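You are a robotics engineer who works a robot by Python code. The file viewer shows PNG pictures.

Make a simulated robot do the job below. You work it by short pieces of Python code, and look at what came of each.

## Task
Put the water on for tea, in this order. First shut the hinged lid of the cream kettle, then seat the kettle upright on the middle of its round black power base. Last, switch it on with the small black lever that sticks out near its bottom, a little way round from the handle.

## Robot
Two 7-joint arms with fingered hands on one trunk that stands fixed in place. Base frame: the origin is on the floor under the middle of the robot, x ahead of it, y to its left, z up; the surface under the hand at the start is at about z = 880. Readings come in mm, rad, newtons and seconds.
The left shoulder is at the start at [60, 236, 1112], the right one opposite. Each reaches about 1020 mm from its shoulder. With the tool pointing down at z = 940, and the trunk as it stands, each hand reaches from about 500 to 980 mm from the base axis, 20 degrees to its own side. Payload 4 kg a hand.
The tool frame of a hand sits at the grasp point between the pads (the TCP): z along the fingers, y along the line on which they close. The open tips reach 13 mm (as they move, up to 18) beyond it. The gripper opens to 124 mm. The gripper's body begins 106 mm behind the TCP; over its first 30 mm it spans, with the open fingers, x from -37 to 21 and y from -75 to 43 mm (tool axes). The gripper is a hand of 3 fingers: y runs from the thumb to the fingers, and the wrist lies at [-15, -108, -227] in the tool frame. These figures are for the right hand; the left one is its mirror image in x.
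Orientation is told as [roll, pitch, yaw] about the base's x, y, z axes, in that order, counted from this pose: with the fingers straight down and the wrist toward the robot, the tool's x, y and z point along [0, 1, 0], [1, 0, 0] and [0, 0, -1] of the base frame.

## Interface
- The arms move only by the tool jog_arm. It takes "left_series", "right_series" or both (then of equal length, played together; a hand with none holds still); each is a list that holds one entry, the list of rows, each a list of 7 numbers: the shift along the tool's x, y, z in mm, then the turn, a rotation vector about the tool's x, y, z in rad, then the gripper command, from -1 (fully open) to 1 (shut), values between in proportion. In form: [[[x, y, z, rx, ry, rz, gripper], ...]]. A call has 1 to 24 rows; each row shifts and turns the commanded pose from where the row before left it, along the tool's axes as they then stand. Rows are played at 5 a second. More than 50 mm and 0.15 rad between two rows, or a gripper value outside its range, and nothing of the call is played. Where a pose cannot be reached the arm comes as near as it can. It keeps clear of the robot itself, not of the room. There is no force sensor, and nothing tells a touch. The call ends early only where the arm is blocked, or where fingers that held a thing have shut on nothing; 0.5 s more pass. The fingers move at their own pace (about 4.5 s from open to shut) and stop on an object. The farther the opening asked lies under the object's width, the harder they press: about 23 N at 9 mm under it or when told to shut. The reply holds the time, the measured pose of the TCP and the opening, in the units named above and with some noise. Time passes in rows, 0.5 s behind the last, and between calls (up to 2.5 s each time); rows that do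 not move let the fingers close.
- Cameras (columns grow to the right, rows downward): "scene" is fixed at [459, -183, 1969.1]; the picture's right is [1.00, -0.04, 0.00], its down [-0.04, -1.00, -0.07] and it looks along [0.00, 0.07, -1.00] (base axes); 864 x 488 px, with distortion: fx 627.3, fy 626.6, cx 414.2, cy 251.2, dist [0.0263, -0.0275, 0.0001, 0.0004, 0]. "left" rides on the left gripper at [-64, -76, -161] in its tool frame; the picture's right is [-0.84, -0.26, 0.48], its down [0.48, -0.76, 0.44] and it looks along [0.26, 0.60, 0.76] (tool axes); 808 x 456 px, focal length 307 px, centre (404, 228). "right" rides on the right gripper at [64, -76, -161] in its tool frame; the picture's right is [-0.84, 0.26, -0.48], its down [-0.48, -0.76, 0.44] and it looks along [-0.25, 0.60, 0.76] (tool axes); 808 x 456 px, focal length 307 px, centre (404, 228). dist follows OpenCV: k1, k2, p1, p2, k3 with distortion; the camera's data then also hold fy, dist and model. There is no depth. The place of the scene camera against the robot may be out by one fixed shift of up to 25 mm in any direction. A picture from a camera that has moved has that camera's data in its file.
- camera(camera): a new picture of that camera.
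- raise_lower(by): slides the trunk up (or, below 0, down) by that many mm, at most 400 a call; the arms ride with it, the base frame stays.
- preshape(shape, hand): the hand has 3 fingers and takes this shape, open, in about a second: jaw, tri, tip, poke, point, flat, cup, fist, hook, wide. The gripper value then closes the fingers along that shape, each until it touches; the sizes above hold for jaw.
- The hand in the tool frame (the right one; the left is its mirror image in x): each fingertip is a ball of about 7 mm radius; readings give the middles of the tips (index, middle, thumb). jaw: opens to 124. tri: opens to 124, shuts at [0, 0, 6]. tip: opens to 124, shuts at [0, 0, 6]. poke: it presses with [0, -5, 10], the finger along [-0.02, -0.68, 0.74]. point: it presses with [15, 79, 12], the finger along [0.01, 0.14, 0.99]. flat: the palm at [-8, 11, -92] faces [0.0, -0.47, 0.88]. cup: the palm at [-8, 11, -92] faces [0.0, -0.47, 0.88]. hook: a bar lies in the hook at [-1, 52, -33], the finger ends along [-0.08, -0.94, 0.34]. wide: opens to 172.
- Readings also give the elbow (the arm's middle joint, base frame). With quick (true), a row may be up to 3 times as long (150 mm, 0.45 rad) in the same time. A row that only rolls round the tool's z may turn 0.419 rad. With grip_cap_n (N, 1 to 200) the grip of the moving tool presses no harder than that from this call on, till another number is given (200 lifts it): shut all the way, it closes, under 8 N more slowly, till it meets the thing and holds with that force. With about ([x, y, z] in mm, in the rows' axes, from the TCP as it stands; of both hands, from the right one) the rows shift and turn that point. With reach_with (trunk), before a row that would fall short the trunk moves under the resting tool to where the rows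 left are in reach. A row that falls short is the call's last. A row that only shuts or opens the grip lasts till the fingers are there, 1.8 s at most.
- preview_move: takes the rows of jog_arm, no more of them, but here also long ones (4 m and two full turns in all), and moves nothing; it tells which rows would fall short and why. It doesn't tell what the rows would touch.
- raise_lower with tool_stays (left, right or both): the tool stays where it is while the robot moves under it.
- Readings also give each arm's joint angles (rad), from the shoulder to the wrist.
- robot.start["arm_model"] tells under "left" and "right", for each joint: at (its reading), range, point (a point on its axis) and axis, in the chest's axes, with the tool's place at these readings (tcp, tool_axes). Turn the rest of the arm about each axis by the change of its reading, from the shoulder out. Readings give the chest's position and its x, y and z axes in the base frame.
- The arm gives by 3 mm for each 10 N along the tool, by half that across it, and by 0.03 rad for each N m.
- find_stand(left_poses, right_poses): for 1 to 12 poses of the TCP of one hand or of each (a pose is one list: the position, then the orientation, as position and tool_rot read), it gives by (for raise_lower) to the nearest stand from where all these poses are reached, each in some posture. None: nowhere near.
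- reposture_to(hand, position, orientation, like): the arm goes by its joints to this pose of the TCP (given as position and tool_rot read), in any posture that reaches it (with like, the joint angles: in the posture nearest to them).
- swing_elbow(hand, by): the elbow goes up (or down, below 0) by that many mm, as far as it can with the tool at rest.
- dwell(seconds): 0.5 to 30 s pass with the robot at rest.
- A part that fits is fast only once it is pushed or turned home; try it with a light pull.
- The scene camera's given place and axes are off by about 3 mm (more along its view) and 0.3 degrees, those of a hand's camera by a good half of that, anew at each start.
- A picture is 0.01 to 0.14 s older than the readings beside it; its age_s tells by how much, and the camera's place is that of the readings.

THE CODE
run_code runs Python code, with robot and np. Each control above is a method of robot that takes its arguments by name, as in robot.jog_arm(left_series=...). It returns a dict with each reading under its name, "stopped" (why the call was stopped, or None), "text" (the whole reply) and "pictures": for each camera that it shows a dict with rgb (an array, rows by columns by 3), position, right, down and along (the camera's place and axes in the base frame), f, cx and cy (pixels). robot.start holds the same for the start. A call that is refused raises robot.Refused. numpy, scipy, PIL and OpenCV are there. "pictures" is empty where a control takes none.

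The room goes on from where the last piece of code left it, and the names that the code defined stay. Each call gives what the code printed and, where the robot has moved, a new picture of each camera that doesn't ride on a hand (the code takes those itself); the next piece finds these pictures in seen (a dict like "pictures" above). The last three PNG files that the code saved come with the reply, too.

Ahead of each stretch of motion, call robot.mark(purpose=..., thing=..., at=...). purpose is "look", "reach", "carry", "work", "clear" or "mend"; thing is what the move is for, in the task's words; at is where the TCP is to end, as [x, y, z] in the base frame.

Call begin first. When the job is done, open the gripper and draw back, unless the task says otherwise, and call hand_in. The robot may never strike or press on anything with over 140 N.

Request:
begin()

```text
The code runs in /workdir/runs/start0.
time: 0.0
left_position: [518.5, 48.4, 1361.2]
left_tool_rot: [0.001, 0.002, -0.002]
left_width: 123.8
left_shape: jaw
left_fingertips: [[-8.0, 68.3, 4.8], [9.1, 68.9, 4.8], [-0.2, -68.8, 2.2]]
left_joint angles: [-0.723, 0.162, 0.028, 1.503, -0.707, 1.241, 0.787]
left_elbow: [136.8, 303.1, 1498.8]
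right_position: [459.6, -340.5, 1286.7]
right_tool_rot: [0.0, 0.001, 0.0]
right_width: 123.8
right_shape: jaw
right_fingertips: [[7.6, 69.3, 5.2], [-8.5, 68.9, 4.8], [-0.3, -68.2, 1.5]]
right_joint angles: [0.014, -0.304, 0.077, 1.906, -0.377, 0.916, 0.086]
right_elbow: [-18.2, -364.7, 1481.7]
trunk travel left (down, up): [-475.0, 115.0]
chest position: [0.9, -0.9, 1111.0]
chest axes: [[1.0, 0.0, -0.0009], [0.0, 1.0, 0.0005], [0.0009, -0.0005, 1.0]]
at 0 s; pictures: scene
```

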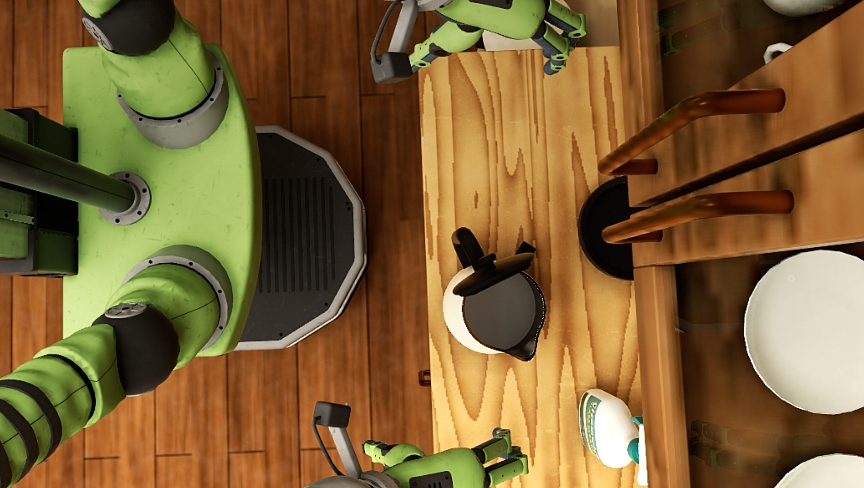

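```python
from PIL import Image
import cv2, json
print(robot.start.keys())
print(robot.start['arm_model'])
pics={}
for c in ['scene','left','right']:
    r=robot.camera(camera=c)
    p=r['pictures'][c]; pics[c]=p
    print(c,{k:v for k,v in p.items() if k!='rgb'})
    im=Image.fromarray(p['rgb'])
    if c=='scene':
        im=im.crop((400,140,700,400)).resize((1200,1040),Image.LANCZOS)
    else: im=im.resize((1616,912),Image.LANCZOS)
    im.save(c+'0.png')
```

```text
dict_keys(['stopped', 'text', 'time', 'left_position', 'left_tool_rot', 'left_width', 'left_shape', 'left_fingertips', 'left_joint angles', 'left_elbow', 'right_position', 'right_tool_rot', 'right_width', 'right_shape', 'right_fingertips', 'right_joint angles', 'right_elbow', 'trunk travel left (down, up)', 'chest position', 'chest axes', 'pictures', 'arm_model'])
{'left': {'at': [-0.72292, 0.16319, 0.02775, 1.5029, -0.70616, 1.24145, 0.78732], 'range': [[-2.25147, 2.25147], [-1.46608, 2.05949], [-2.56563, 2.56563], [0.03491, 2.56563], [-2.86234, 2.86234], [-2.00713, 2.00713], [-3.00197, 3.00197]], 'point': [[59.1, 177.1, -161.4], [59.0, 236.2, 0.2], [73.4, 264.5, 115.2], [135.4, 303.7, 386.5], [224.7, 235.2, 441.2], [408.6, 65.9, 477.8], [450.7, 65.9, 421.9]], 'axis': [[-0.0008, 0.3434, 0.9392], [0.6618, 0.7043, -0.2569], [-0.1209, -0.2379, -0.9637], [0.682, 0.6855, -0.2548], [-0.7278, 0.6703, -0.1446], [0.5655, 0.706, 0.4265], [-0.6025, 0.0004, 0.7981]], 'slides': [False, False, False, False, False, False, False], 'tcp': [516.3, 50.7, 251.1], 'tool_axes': [[0.0, 1.0, -0.0005], [1.0, 0.0, 0.0009], [0.0009, -0.0005, -1.0]]}, 'right': {'at': [0.01309, -0.30299, 0.07767, 1.90538, -0.37751, 0.917, 0.08517], 'range': [[-2.25147, 2.25147], [-1.46608, 2.05949], [-2.56563, 2.56563], [0.03491, 2.56563], [-2.86234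, 2.86234], [-2.00713, 2.00713], [-3.00197, 3.00197]], 'point': [[59.1, -176.1, -161.2], [59.0, -235.0, 0.5], [23.3, -273.6, 107.5], [-22.5, -365.1, 369.3], [97.2, -369.6, 405.4], [349.2, -352.5, 403.2], [391.4, -352.5, 347.3]], 'axis': [[0.0008, 0.3424, -0.9396], [0.0129, 0.9395, 0.3424], [-0.2992, -0.3231, 0.8978], [-0.0612, 0.9455, 0.3199], [0.9977, 0.0676, -0.0089], [-0.0679, 0.9963, -0.0518], [0.6025, -0.0004, -0.7981]], 'slides': [False, False, False, False, False, False, False], 'tcp': [457.0, -337.5, 176.6], 'tool_axes': [[-0.0001, 1.0, -0.0006], [1.0, 0.0001, 0.0009], [0.0009, -0.0006, -1.0]]}}
scene {'position': array([ 459. , -183. , 1969.1]), 'right': array([ 0.9993, -0.0378,  0.    ]), 'down': array([-0.0377, -0.9969, -0.0694]), 'along': array([ 0.0026,  0.0693, -0.9976]), 'f': 627.3, 'cx': 414.2, 'cy': 251.2, 'fy': 626.6, 'dist': array([ 0.0263, -0.0275,  0.0001,  0.0004,  0.    ]), 'model': 'radial', 'age_s': 0.021}
left {'position': array([ 441.4,  -15.7, 1522.6]), 'right': array([-0.2573, -0.8368, -0.4833]), 'down': array([-0.7595,  0.4844, -0.4343]), 'along': array([ 0.5975,  0.2553, -0.7602]), 'f': 306.6, 'cx': 404.0, 'cy': 228.0, 'age_s': 0.048}
right {'position': array([ 383.8, -275.7, 1447.5]), 'right': array([ 0.2568, -0.8378,  0.4818]), 'down': array([-0.7602, -0.4829, -0.4345]), 'along': array([ 0.5967, -0.2547, -0.7609]), 'f': 306.6, 'cx': 404.0, 'cy': 228.0, 'age_s': 0.023}
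at 0 s; pictures: scene0.png, left0.png, right0.png
```

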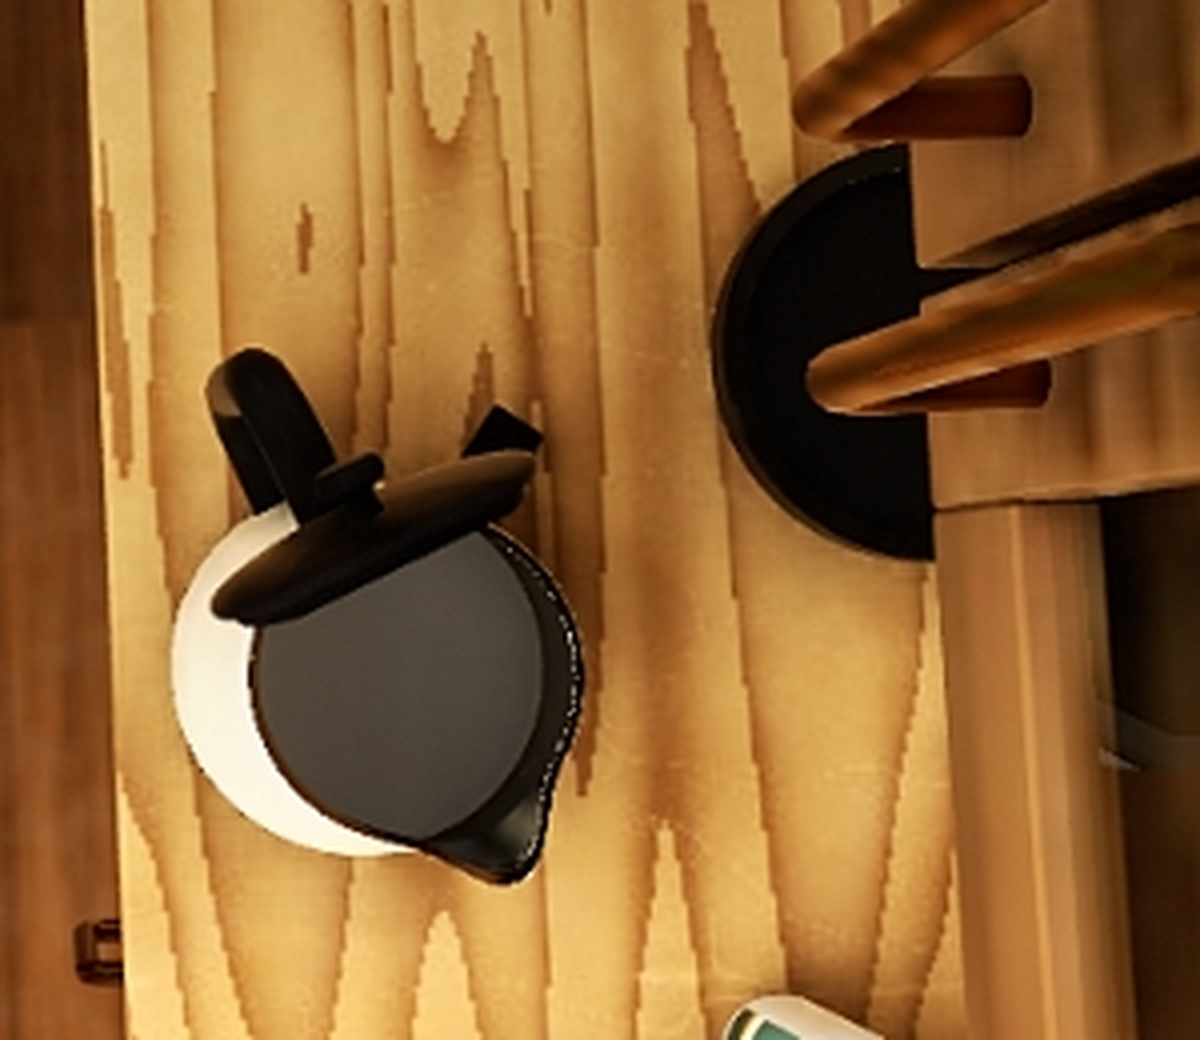

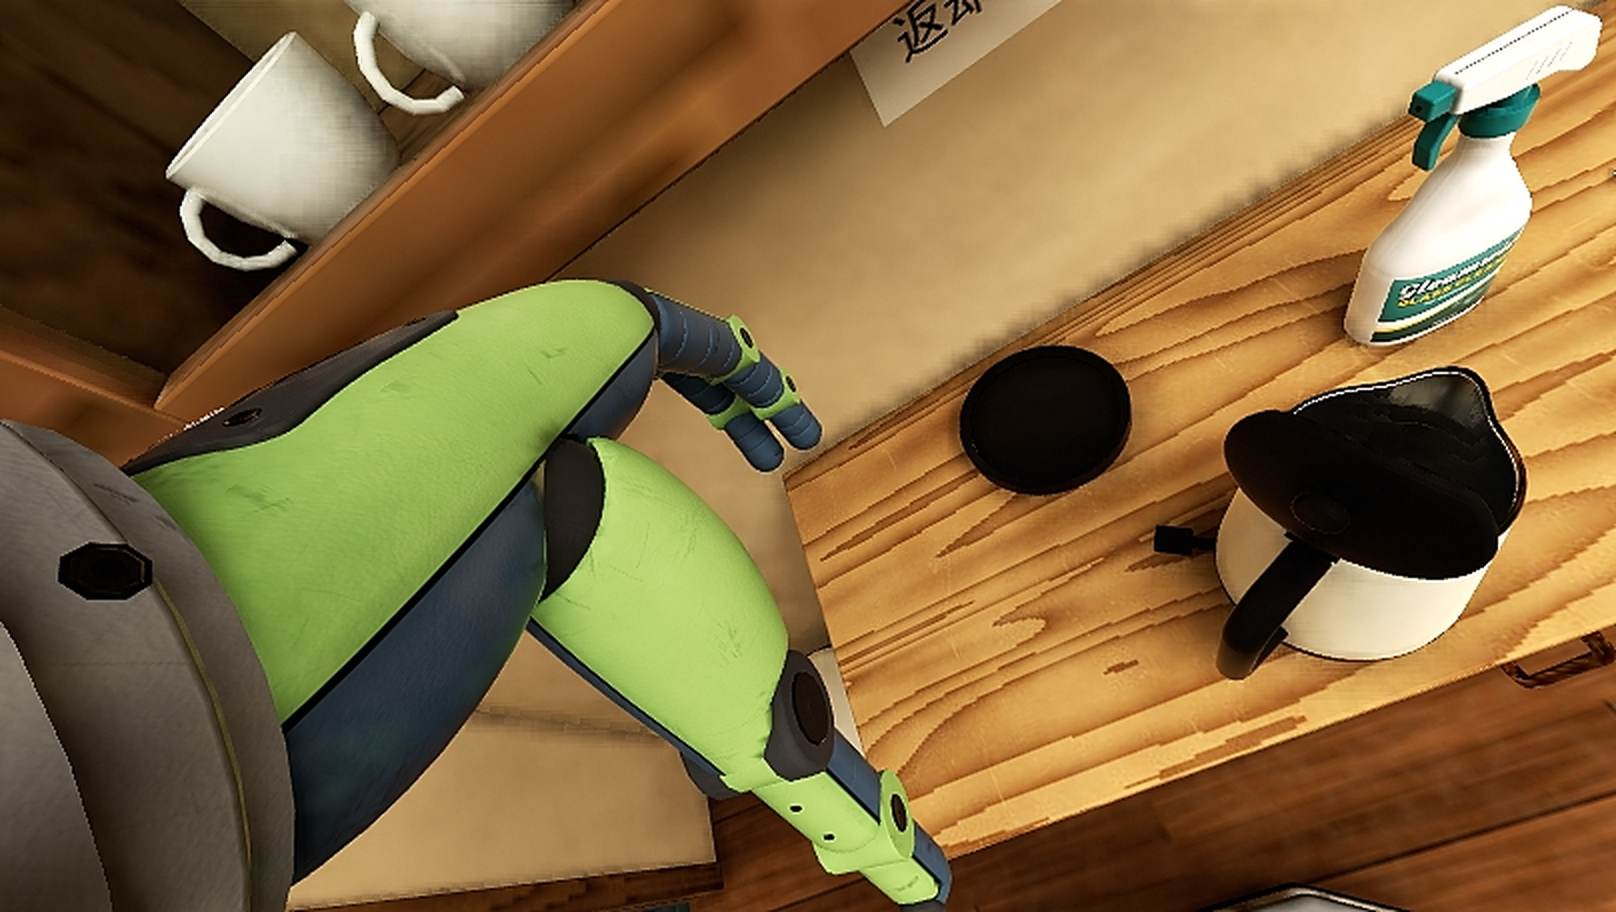

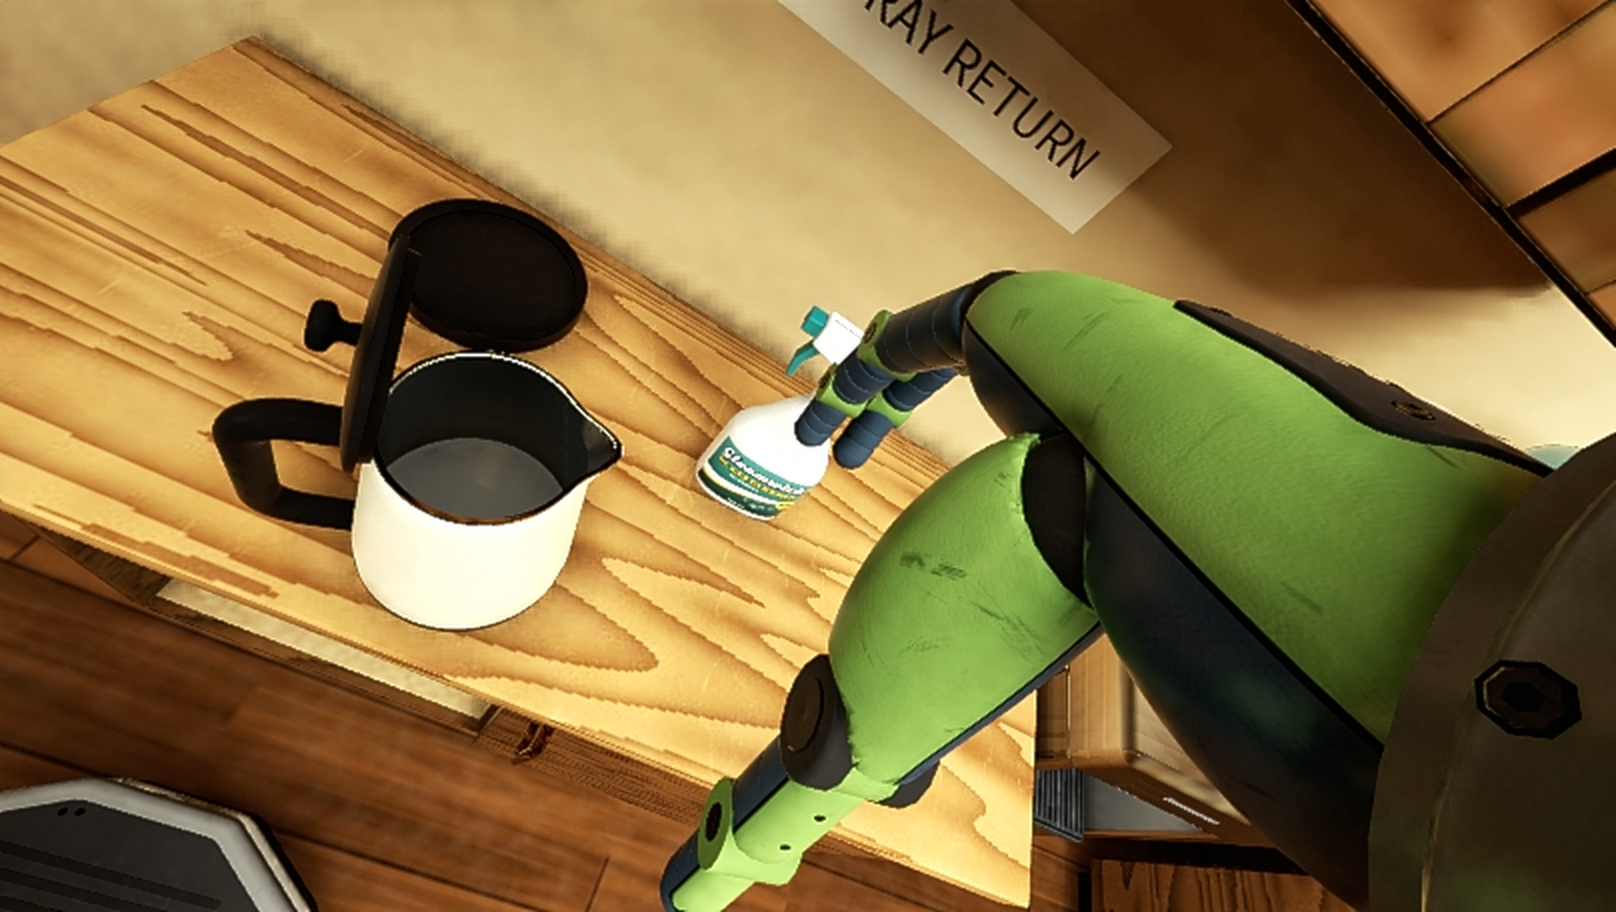

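```python
from scipy.spatial.transform import Rotation as Rot
from scipy.optimize import least_squares
from PIL import ImageDraw
np.set_printoptions(precision=3,suppress=True,linewidth=150)
def Rc(p):
    M=np.array([p['right'],p['down'],p['along']],float)
    u,s,vt=np.linalg.svd(M); return u@vt
def ray(p,u,v):
    if 'dist' in p:
        K=np.array([[p['f'],0,p['cx']],[0,p['fy'],p['cy']],[0,0,1]])
        x,y=cv2.undistortPoints(np.array([[[u,v]]],float),K,np.array(p['dist']))[0,0]
    else: x,y=(u-p['cx'])/p['f'],(v-p['cy'])/p['f']
    d=Rc(p).T@np.array([x,y,1.]); return np.array(p['position'],float),d/np.linalg.norm(d)
def proj(p,X):
    X=np.atleast_2d(np.array(X,float)); c=(X-p['position'])@Rc(p).T
    x=c[:,0]/c[:,2]; y=c[:,1]/c[:,2]
    if 'dist' in p:
        k1,k2,p1,p2,k3=p['dist']; r2=x*x+y*y; g=1+k1*r2+k2*r2**2+k3*r2**3
        x,y=x*g+2*p1*x*y+p2*(r2+2*x*x), y*g+p1*(r2+2*y*y)+2*p2*x*y
    return np.stack([p['cx']+p['f']*x,p['cy']+p.get('fy',p['f'])*y],1)
def onz(p,u,v,z):
    o,d=ray(p,u,v); return o+d*(z-o[2])/d[2]
def tri(obs):
    A=np.zeros((3,3));b=np.zeros(3);rs=[ray(*o) for o in obs]
    for o,d in rs:
        P=np.eye(3)-np.outer(d,d);A+=P;b+=P@o
    X=np.linalg.solve(A,b)
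    return X,[round(float(np.linalg.norm(np.cross(X-o,d))),1) for o,d in rs]
def crop(p,box,name,s=5,gamma=0.5,pts=None,lines=None,grid=20):
    a=(255*(p['rgb']/255.)**gamma).astype(np.uint8)
    im=Image.fromarray(a).crop(box).resize(((box[2]-box[0])*s,(box[3]-box[1])*s),Image.BICUBIC)
    d=ImageDraw.Draw(im)
    f=lambda u,v:((u+.5-box[0])*s,(v+.5-box[1])*s)
    if grid:
        for u in range(-(-box[0]//grid)*grid,box[2],grid):
            x=f(u,0)[0]; d.line([(x,0),(x,10)],fill=(0,255,255)); d.text((x+2,10),str(u),fill=(0,255,255))
            for v in range(-(-box[1]//grid)*grid,box[3],grid):
                y=f(u,v)[1]; d.ellipse([x-1,y-1,x+1,y+1],fill=(0,255,255))
        for v in range(-(-box[1]//grid)*grid,box[3],grid):
            y=f(0,v)[1]; d.line([(0,y),(10,y)],fill=(0,255,255)); d.text((12,y-5),str(v),fill=(0,255,255))
    if pts is not None:
        for u,v in proj(p,pts):
            x,y=f(u,v); d.ellipse([x-2.5,y-2.5,x+2.5,y+2.5],fill=(255,0,0))
    if lines is not None:
        for L in lines:
            d.line([f(u,v) for u,v in proj(p,L)],fill=(255,0,255),width=1)
    im.save(name)
P0=dict(pics)
crop(P0['scene'],(430,160,650,380),'a.png',5)
crop(P0['left'],(470,160,780,350),'b.png',5)
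crop(P0['right'],(90,85,330,325),'c.png',5)
```

```text
at 0 s; pictures: a.png, b.png, c.png
```

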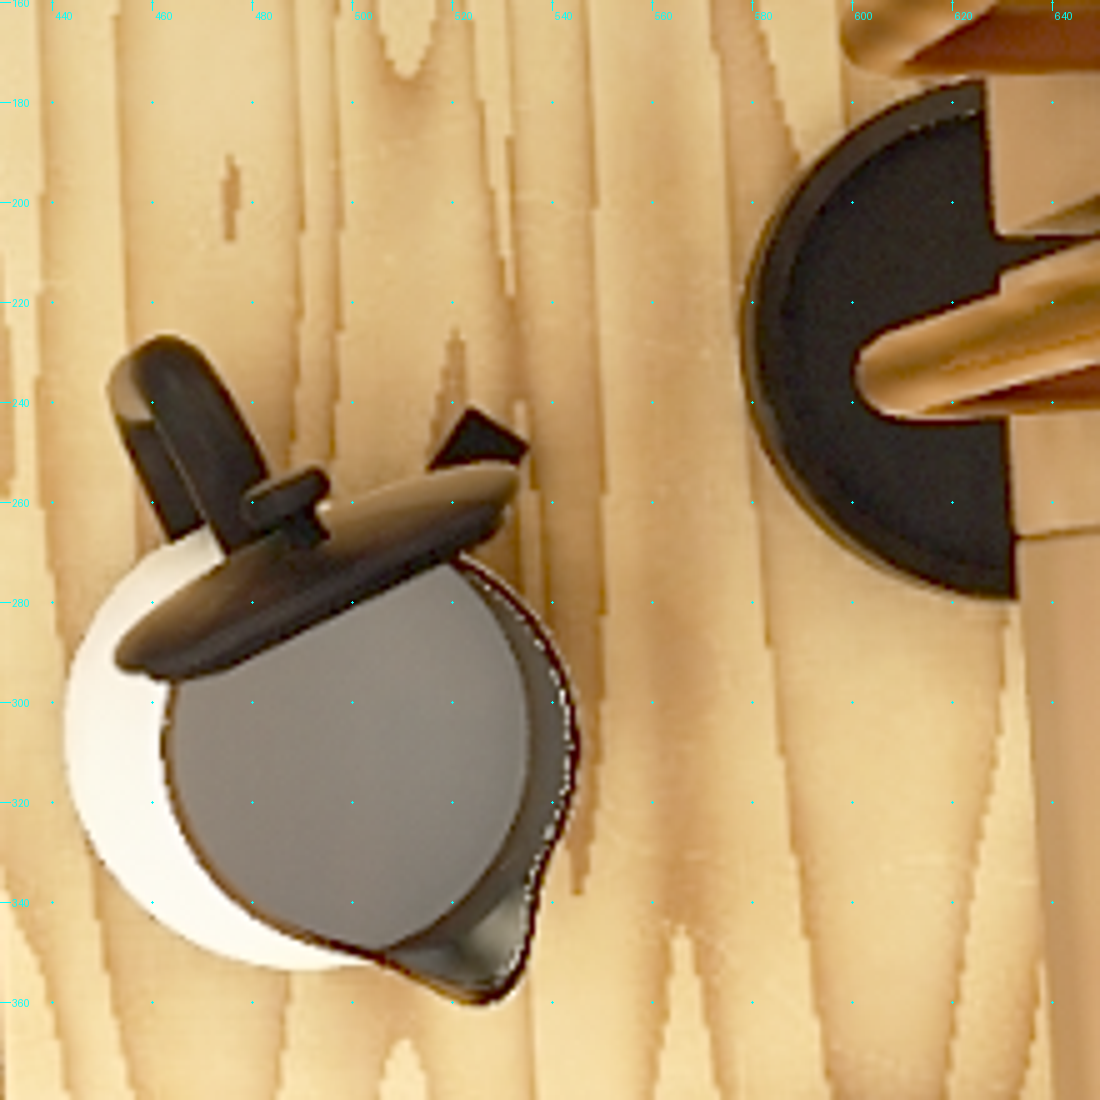

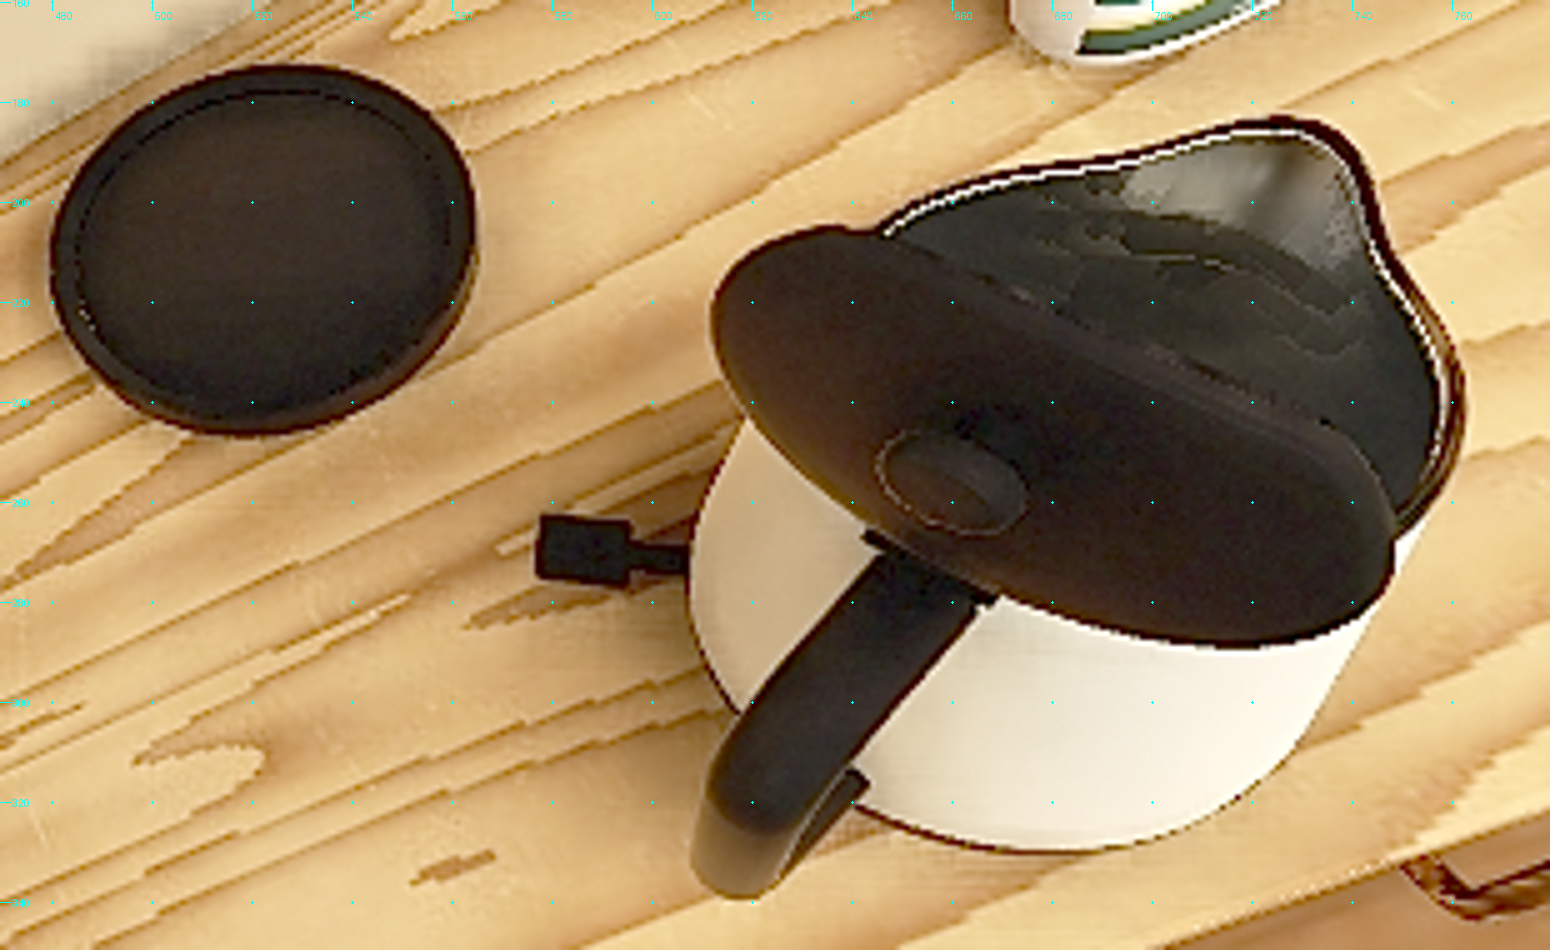

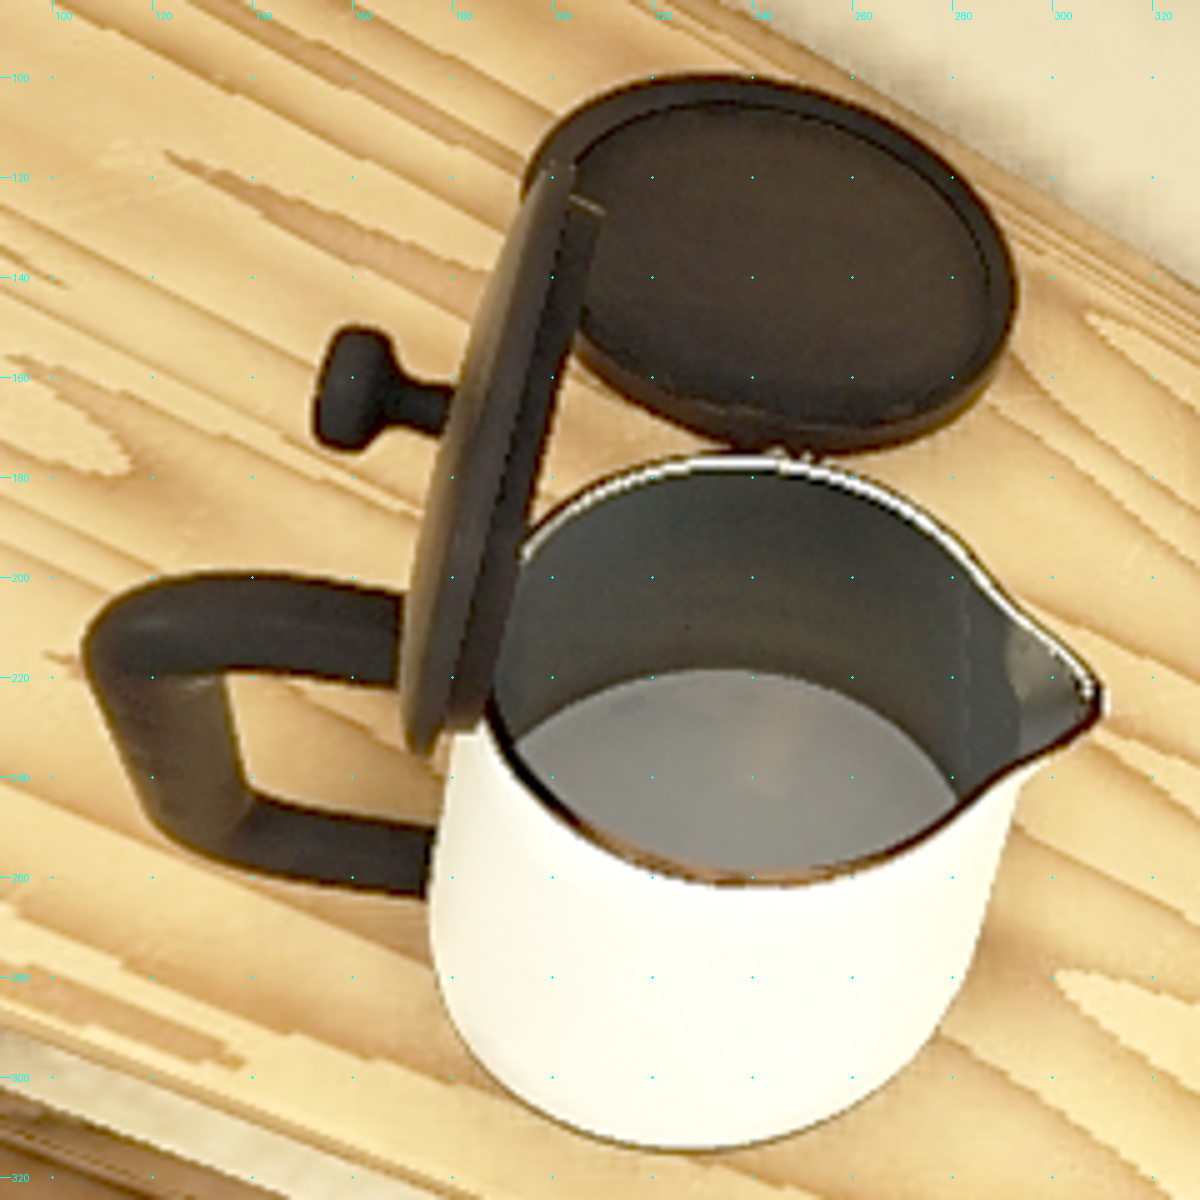

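```python
S,L,R=P0['scene'],P0['left'],P0['right']
print('knob',tri([(L,660,255),(R,161,162)]),tri([(S,487,258.5),(L,660,255),(R,161,162)]))
print('spout',tri([(L,737,186),(R,309,225)]),tri([(S,528,359),(L,737,186),(R,309,225)]))
print('corner',tri([(L,392,238.5),(R,127,17.5)]))
print('knot',tri([(L,560,333),(S,475.5,199)]))
print('grain tip',tri([(L,522,312),(R,115.5,178)]),tri([(L,522,312),(R,115.5,178),(S,510.5,175)]))
print('lever corners',tri([(L,577.5,262.5),(S,535,249)]),tri([(L,577,275),(S,523.5,241)]))
def circfit(obs,x0):
    def res(q):
        return [np.hypot(*(onz(p,u,v,q[2])[:2]-q[:2]))-q[3] for p,u,v in obs]
    r=least_squares(res,x0); return r.x,np.round(r.fun,1)
def cp(p,box,s,pts): return [(p,x/s+box[0]-.5,y/s+box[1]-.5) for x,y in pts]
bS=(430,160);bL=(470,160);bR=(90,85)
rimR=cp(R,bR,5,[(525,545),(600,490),(740,460),(850,478),(940,530),(495,730),(560,808),(660,865),(770,885),(880,862),(950,820)])
rimL=cp(L,bL,5,[(890,228),(950,192),(1010,175),(1450,400),(1440,470),(1405,520),(1430,330)])
rimS=cp(S,bS,5,[(163,730),(180,830),(240,905),(320,942),(480,570),(545,635),(575,730),(570,790)])
print('rim LR',circfit(rimR+rimL,[590,-210,1020,65]))
print('rim all',circfit(rimR+rimL+rimS,[590,-210,1020,65]))
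baseR=cp(R,bR,5,[(580,163),(640,118),(730,101),(830,118),(920,170),(975,235),(990,290)])
baseL=cp(L,bL,5,[(80,310),(78,240),(120,165),(200,108),(290,92),(380,115),(435,170),(447,230),(130,375)])
baseS=cp(S,bS,5,[(970,112),(900,133),(830,190),(790,260),(777,330)])
print('base inner LR',circfit(baseR+baseL,[830,-80,900,80]))
print('base inner all',circfit(baseR+baseL+baseS,[830,-80,900,80]))
boR=cp(R,bR,5,[(530,170),(600,102),(720,73),(850,97),(950,160),(1005,235),(1018,290)])
boL=cp(L,bL,5,[(50,270),(80,175),(160,100),(280,64),(380,83),(450,145),(475,220)])
boS=cp(S,bS,5,[(975,80),(900,100),(830,148),(780,215),(752,300),(758,400),(800,490),(880,563),(1000,597)])
print('base outer LR',circfit(boR+boL,[830,-80,900,80]))
print('base outer all',circfit(boR+boL+boS,[830,-80,900,80]))
```

```text
knob (array([ 535.885, -135.911, 1161.631]), [0.3, 0.3]) (array([ 544.438, -136.819, 1154.123]), [11.2, 6.4, 6.8])
spout (array([ 591.818, -271.716, 1087.278]), [0.5, 0.5]) (array([ 605.234, -277.45 , 1071.252]), [11.3, 9.0, 6.5])
corner (array([926.265, 236.697, 895.42 ]), [2.1, 2.1])
knot (array([571.418, -15.496, 830.604]), [6.9, 6.9])
grain tip (array([615.476,  22.98 , 890.32 ]), [1.7, 1.7]) (array([625.439,  24.782, 876.951]), [7.7, 5.5, 11.3])
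lever corners (array([ 671.131, -113.179,  858.832]), [5.7, 5.7]) (array([650.575, -98.568, 857.999]), [6.9, 6.9])
rim LR (array([ 565.445, -201.475, 1079.529,   57.056]), array([ 0.3, -0. , -0.1,  0.3, -0.2,  0.4, -0.5, -0.1,  0.7,  0.1, -0.2, -1.2,  0.4,  0.7, -0.3, -0.1, -0.3,  0. ]))
rim all (array([ 575.884, -201.368, 1063.047,   61.167]), array([  2.1,   0.7,  -1.4,  -2.7,  -4.7,   2.7,   1.1,   0.3,  -0.3,  -2.5,  -4. ,  -9.6,  -5.8,  -3.6,   6.8,   6.8,   5.9,   6.7, -12.5,  -8. ,
        -3.2,   0.9,   0.9,   5.6,   8.6,   9.4]))
base inner LR (array([812.978, -77.875, 906.615,  77.878]), array([-1.6, -0.9,  0.7,  2. ,  0.6,  0.2, -0.3,  0.8, -0.5, -1.7, -0.4, -0.5,  0. ,  0.4, -0.3,  1.4]))
base inner all (array([822.196, -78.257, 902.391,  74.739]), array([ 5.2,  3.2,  1.9,  0.9, -1.7, -1.8, -1. ,  3.8, -0.5, -4.2, -3.3, -1.8,  1.8,  5.4,  7.1,  7.9,  0.2, -2.7, -6.2, -7.4, -6.9]))
base outer LR (array([812.904, -78.577, 913.977,  87.02 ]), array([ 0.8, -1.7, -0.2,  1.7,  0.6, -0.2, -0.1,  0.8, -0.8, -0.7,  0.2, -0.2, -1. ,  0.8]))
base outer all (array([820.683, -80.018, 911.854,  83.829]), array([ 8.8,  3.4,  1.1,  0. , -2.3, -2.6, -1.2,  3.3, -1.9, -3.6, -2.2, -0.2,  2.3,  6.8,  2.2, -0.5, -3.7, -5.7, -5.9, -4.6, -1.6,  2.3,  6. ]))
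at 0 s; pictures: none, as the robot has not moved
```

```python
ptobs=[[(S,487,258.5),(L,660,255),(R,161,162)],[(S,528,359),(L,737,186),(R,309,225)],[(L,522,312),(R,115.5,178),(S,510.5,175)],[(L,560,333),(S,475.5,199)],[(L,577.5,262.5),(S,535,249)],[(L,577,275),(S,523.5,241)]]
S0=np.array([459,-183,1969.1])
def res(q):
    S['position']=S0+q[:3]; out=[]
    for ob in ptobs:
        X,_=tri(ob)
        for o in ob:
            a,d=ray(*o); out+=list(np.cross(X-a,d))
    for obs,c in [(rimR+rimL+rimS,q[3:7]),(boR+boL+boS,q[7:11])]:
        out+=[np.hypot(*(onz(p,u,v,c[2])[:2]-c[:2]))-c[3] for p,u,v in obs]
    return out
r=least_squares(res,[0,0,0,565,-201,1080,57,813,-78,912,87],loss='soft_l1'); print(r.x,np.round(r.fun,1))
dS=r.x[:3]; S['position']=S0+dS
for ob in ptobs: print(tri(ob))
```

```text
[ -17.207    4.861   -5.482  565.996 -201.352 1078.351   57.57   811.652  -78.338  913.567   88.043] [ 0.4 -0.4  0.  -0.4 -0.1 -0.1 -0.   0.5  0.2 -0.2 -1.9  0.2 -0.3  1.5 -1.   0.6  0.1  0.4  0.7  1.8  0.3 -0.  -1.4 -0.7 -0.5 -0.2 -0.1  0.1 -0.1
  0.  -0.1  0.1  0.   0.3 -0.5  0.2 -0.3  0.5 -0.  -0.2  0.3 -0.1  0.2 -0.3  0.   0.1 -0.3 -0.4  0.  -0.5  0.1 -0.8 -0.5  0.3 -0.3 -0.6 -1.9 -0.1
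  0.3 -0.1  0.1 -0.2  0.3  0.2  0.9  0.6 -0.2  0.5  0.8  0.5  0.2 -0.8 -2.5 -0.2  2.2  1.2  0.1 -0.2  0.1 -0.7 -0.1  0.6 -0.3 -1.8 -0.7  0.1  0.5
  0.1 -0.1  0.3  0.5  0.8  0.8 -0.7]
(array([ 536.238, -135.667, 1161.35 ]), [0.6, 0.5, 0.5])
(array([ 594.053, -272.576, 1084.661]), [1.9, 1.8, 0.7])
(array([615.605,  22.717, 890.295]), [1.9, 1.5, 0.6])
(array([553.054, -18.255, 897.281]), [0.2, 0.2])
(array([ 648.169, -108.596,  910.28 ]), [0.6, 0.6])
(array([628.681, -94.897, 910.658]), [0.4, 0.4])
at 0 s; pictures: none, as the robot has not moved
```

```python
def ortho(p,z,x0=450,x1=950,y0=-450,y1=260,st=1.0):
    xs=np.arange(x0,x1,st);ys=np.arange(y1,y0,-st)
    X,Y=np.meshgrid(xs,ys); uv=proj(p,np.stack([X.ravel(),Y.ravel(),np.full(X.size,z)],1)).astype(np.float32)
    return cv2.remap(p['rgb'],uv[:,0].reshape(X.shape),uv[:,1].reshape(X.shape),cv2.INTER_CUBIC)
def hp(a):
    g=a.astype(np.float32).mean(2); return cv2.GaussianBlur(g,(0,0),1.5)-cv2.GaussianBlur(g,(0,0),7)
for box in [(500,690,-40,150),(520,700,30,200)]:
  print(box)
  for z in range(870,910,3):
    a,b,c=[hp(ortho(p,z,*box)) for p in (S,L,R)]
    cc=lambda a,b:round(float(np.corrcoef(a.ravel(),b.ravel())[0,1]),2)
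    print(z,cc(a,b),cc(a,c),cc(b,c))
Image.fromarray(np.hstack([ortho(p,892) for p in (S,L,R)])).save('a.png')
```

```text
(500, 690, -40, 150)
870 0.43 -0.08 0.3
873 0.56 0.01 0.34
876 0.66 0.14 0.42
879 0.76 0.28 0.48
882 0.84 0.41 0.52
885 0.91 0.5 0.54
888 0.96 0.54 0.53
891 0.98 0.52 0.5
894 0.98 0.42 0.44
897 0.96 0.29 0.36
900 0.91 0.15 0.27
903 0.84 0.02 0.18
906 0.76 -0.08 0.1
909 0.66 -0.15 0.02
(520, 700, 30, 200)
870 0.33 -0.21 0.33
873 0.46 -0.09 0.42
876 0.59 0.08 0.51
879 0.7 0.27 0.57
882 0.8 0.44 0.61
885 0.88 0.57 0.63
888 0.93 0.62 0.61
891 0.96 0.58 0.57
894 0.96 0.46 0.49
897 0.94 0.29 0.39
900 0.89 0.1 0.28
903 0.82 -0.07 0.17
906 0.73 -0.2 0.06
909 0.62 -0.27 -0.04
at 0 s; pictures: a.png
```

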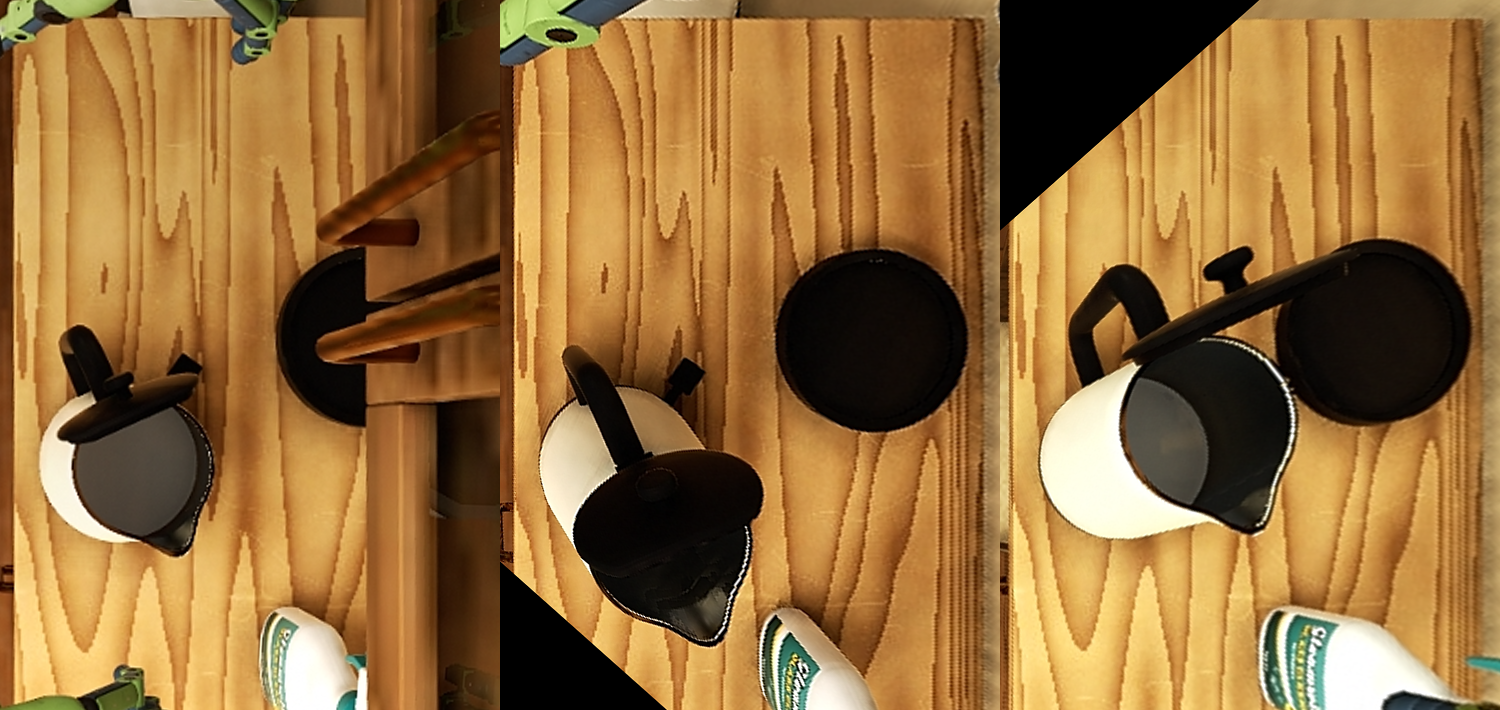

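```python
K0=np.array([566,-201.4,0]); ah=np.radians(114.4); h=np.array([np.cos(ah),np.sin(ah),0]); n=np.array([h[1],-h[0],0]); Z=np.array([0,0,1.])
def planeimg(p,K,h,off=0,r0=-110,r1=170,z0=860,z1=1240,s=3):
    n=np.array([h[1],-h[0],0])
    rs=np.arange(r0,r1,1/s);zs=np.arange(z1,z0,-1/s); A,B=np.meshgrid(rs,zs)
    X=K*[1,1,0]+A.reshape(-1,1)*h+B.reshape(-1,1)*Z+off*n
    uv=proj(p,X).astype(np.float32)
    a=cv2.remap(p['rgb'],uv[:,0].reshape(A.shape),uv[:,1].reshape(A.shape),cv2.INTER_CUBIC)
    im=Image.fromarray((255*(a/255.)**.55).astype(np.uint8)); d=ImageDraw.Draw(im)
    for r in range(-(-r0//20)*20,r1,20):
        d.text(((r-r0)*s,0),str(r),fill=(0,255,255))
        for z in range(-(-z0//20)*20,z1,20):
            x,y=(r-r0)*s,(z1-z)*s; d.ellipse([x-1,y-1,x+1,y+1],fill=(0,255,255))
    for z in range(-(-z0//20)*20,z1,20): d.text((0,(z1-z)*s-5),str(z),fill=(0,255,255))
    return im
planeimg(R,K0,h).save('a.png')
def loc(X): X=np.array(X)-K0; return np.array([X@h,X@n,X[2]])
print('hinge ends',loc(onz(L,*cp(L,bL,5,[(866,537)])[0][1:],1082)),loc(onz(L,*cp(L,bL,5,[(992,602)])[0][1:],1082)))
for z in (1060,1065,1070):
  print(z,[loc(onz(*o,z)).round(1) for o in cp(L,bL,5,[(880,560),(975,615),(745,710),(845,765)])])
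  print(z,[loc(onz(*o,z)).round(1) for o in cp(S,bS,5,[(268,475),(225,550),(205,360),(155,420),(160,336)])])
crop(S,(560,0,864,300),'b.png',4,0.8)
crop(L,(0,0,600,260),'c.png',3,0.7,grid=40)
```

```text
hinge ends [  61.918   13.404 1082.   ] [  61.581  -13.086 1082.   ]
1060 [array([  57.6,   10.6, 1060. ]), array([  58.5,  -11. , 1060. ]), array([ 108.2,   11.7, 1060. ]), array([ 106.6,  -10.7, 1060. ])]
1060 [array([  80. ,   11.4, 1060. ]), array([  66.2,   -9.5, 1060. ]), array([ 117.9,   10.2, 1060. ]), array([ 108.8,  -10.6, 1060. ]), array([ 129.9,    1.7, 1060. ])]
1065 [array([  59.3,   10. , 1065. ]), array([  60.2,  -11.3, 1065. ]), array([ 109.4,   11.2, 1065. ]), array([ 107.8,  -10.9, 1065. ])]
1065 [array([  79.9,   10.7, 1065. ]), array([  66.2,  -10.1, 1065. ]), array([ 117.6,    9.6, 1065. ]), array([ 108.6,  -11.1, 1065. ]), array([ 129.6,    1.2, 1065. ])]
1070 [array([  61.1,    9.5, 1070. ]), array([  62. ,  -11.6, 1070. ]), array([ 110.6,   10.7, 1070. ]), array([ 109.1,  -11.2, 1070. ])]
1070 [array([  79.9,   10.1, 1070. ]), array([  66.3,  -10.6, 1070. ]), array([ 117.4,    9. , 1070. ]), array([ 108.4,  -11.6, 1070. ]), array([ 129.3,    0.6, 1070. ])]
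at 0 s; pictures: a.png, b.png, c.png
```

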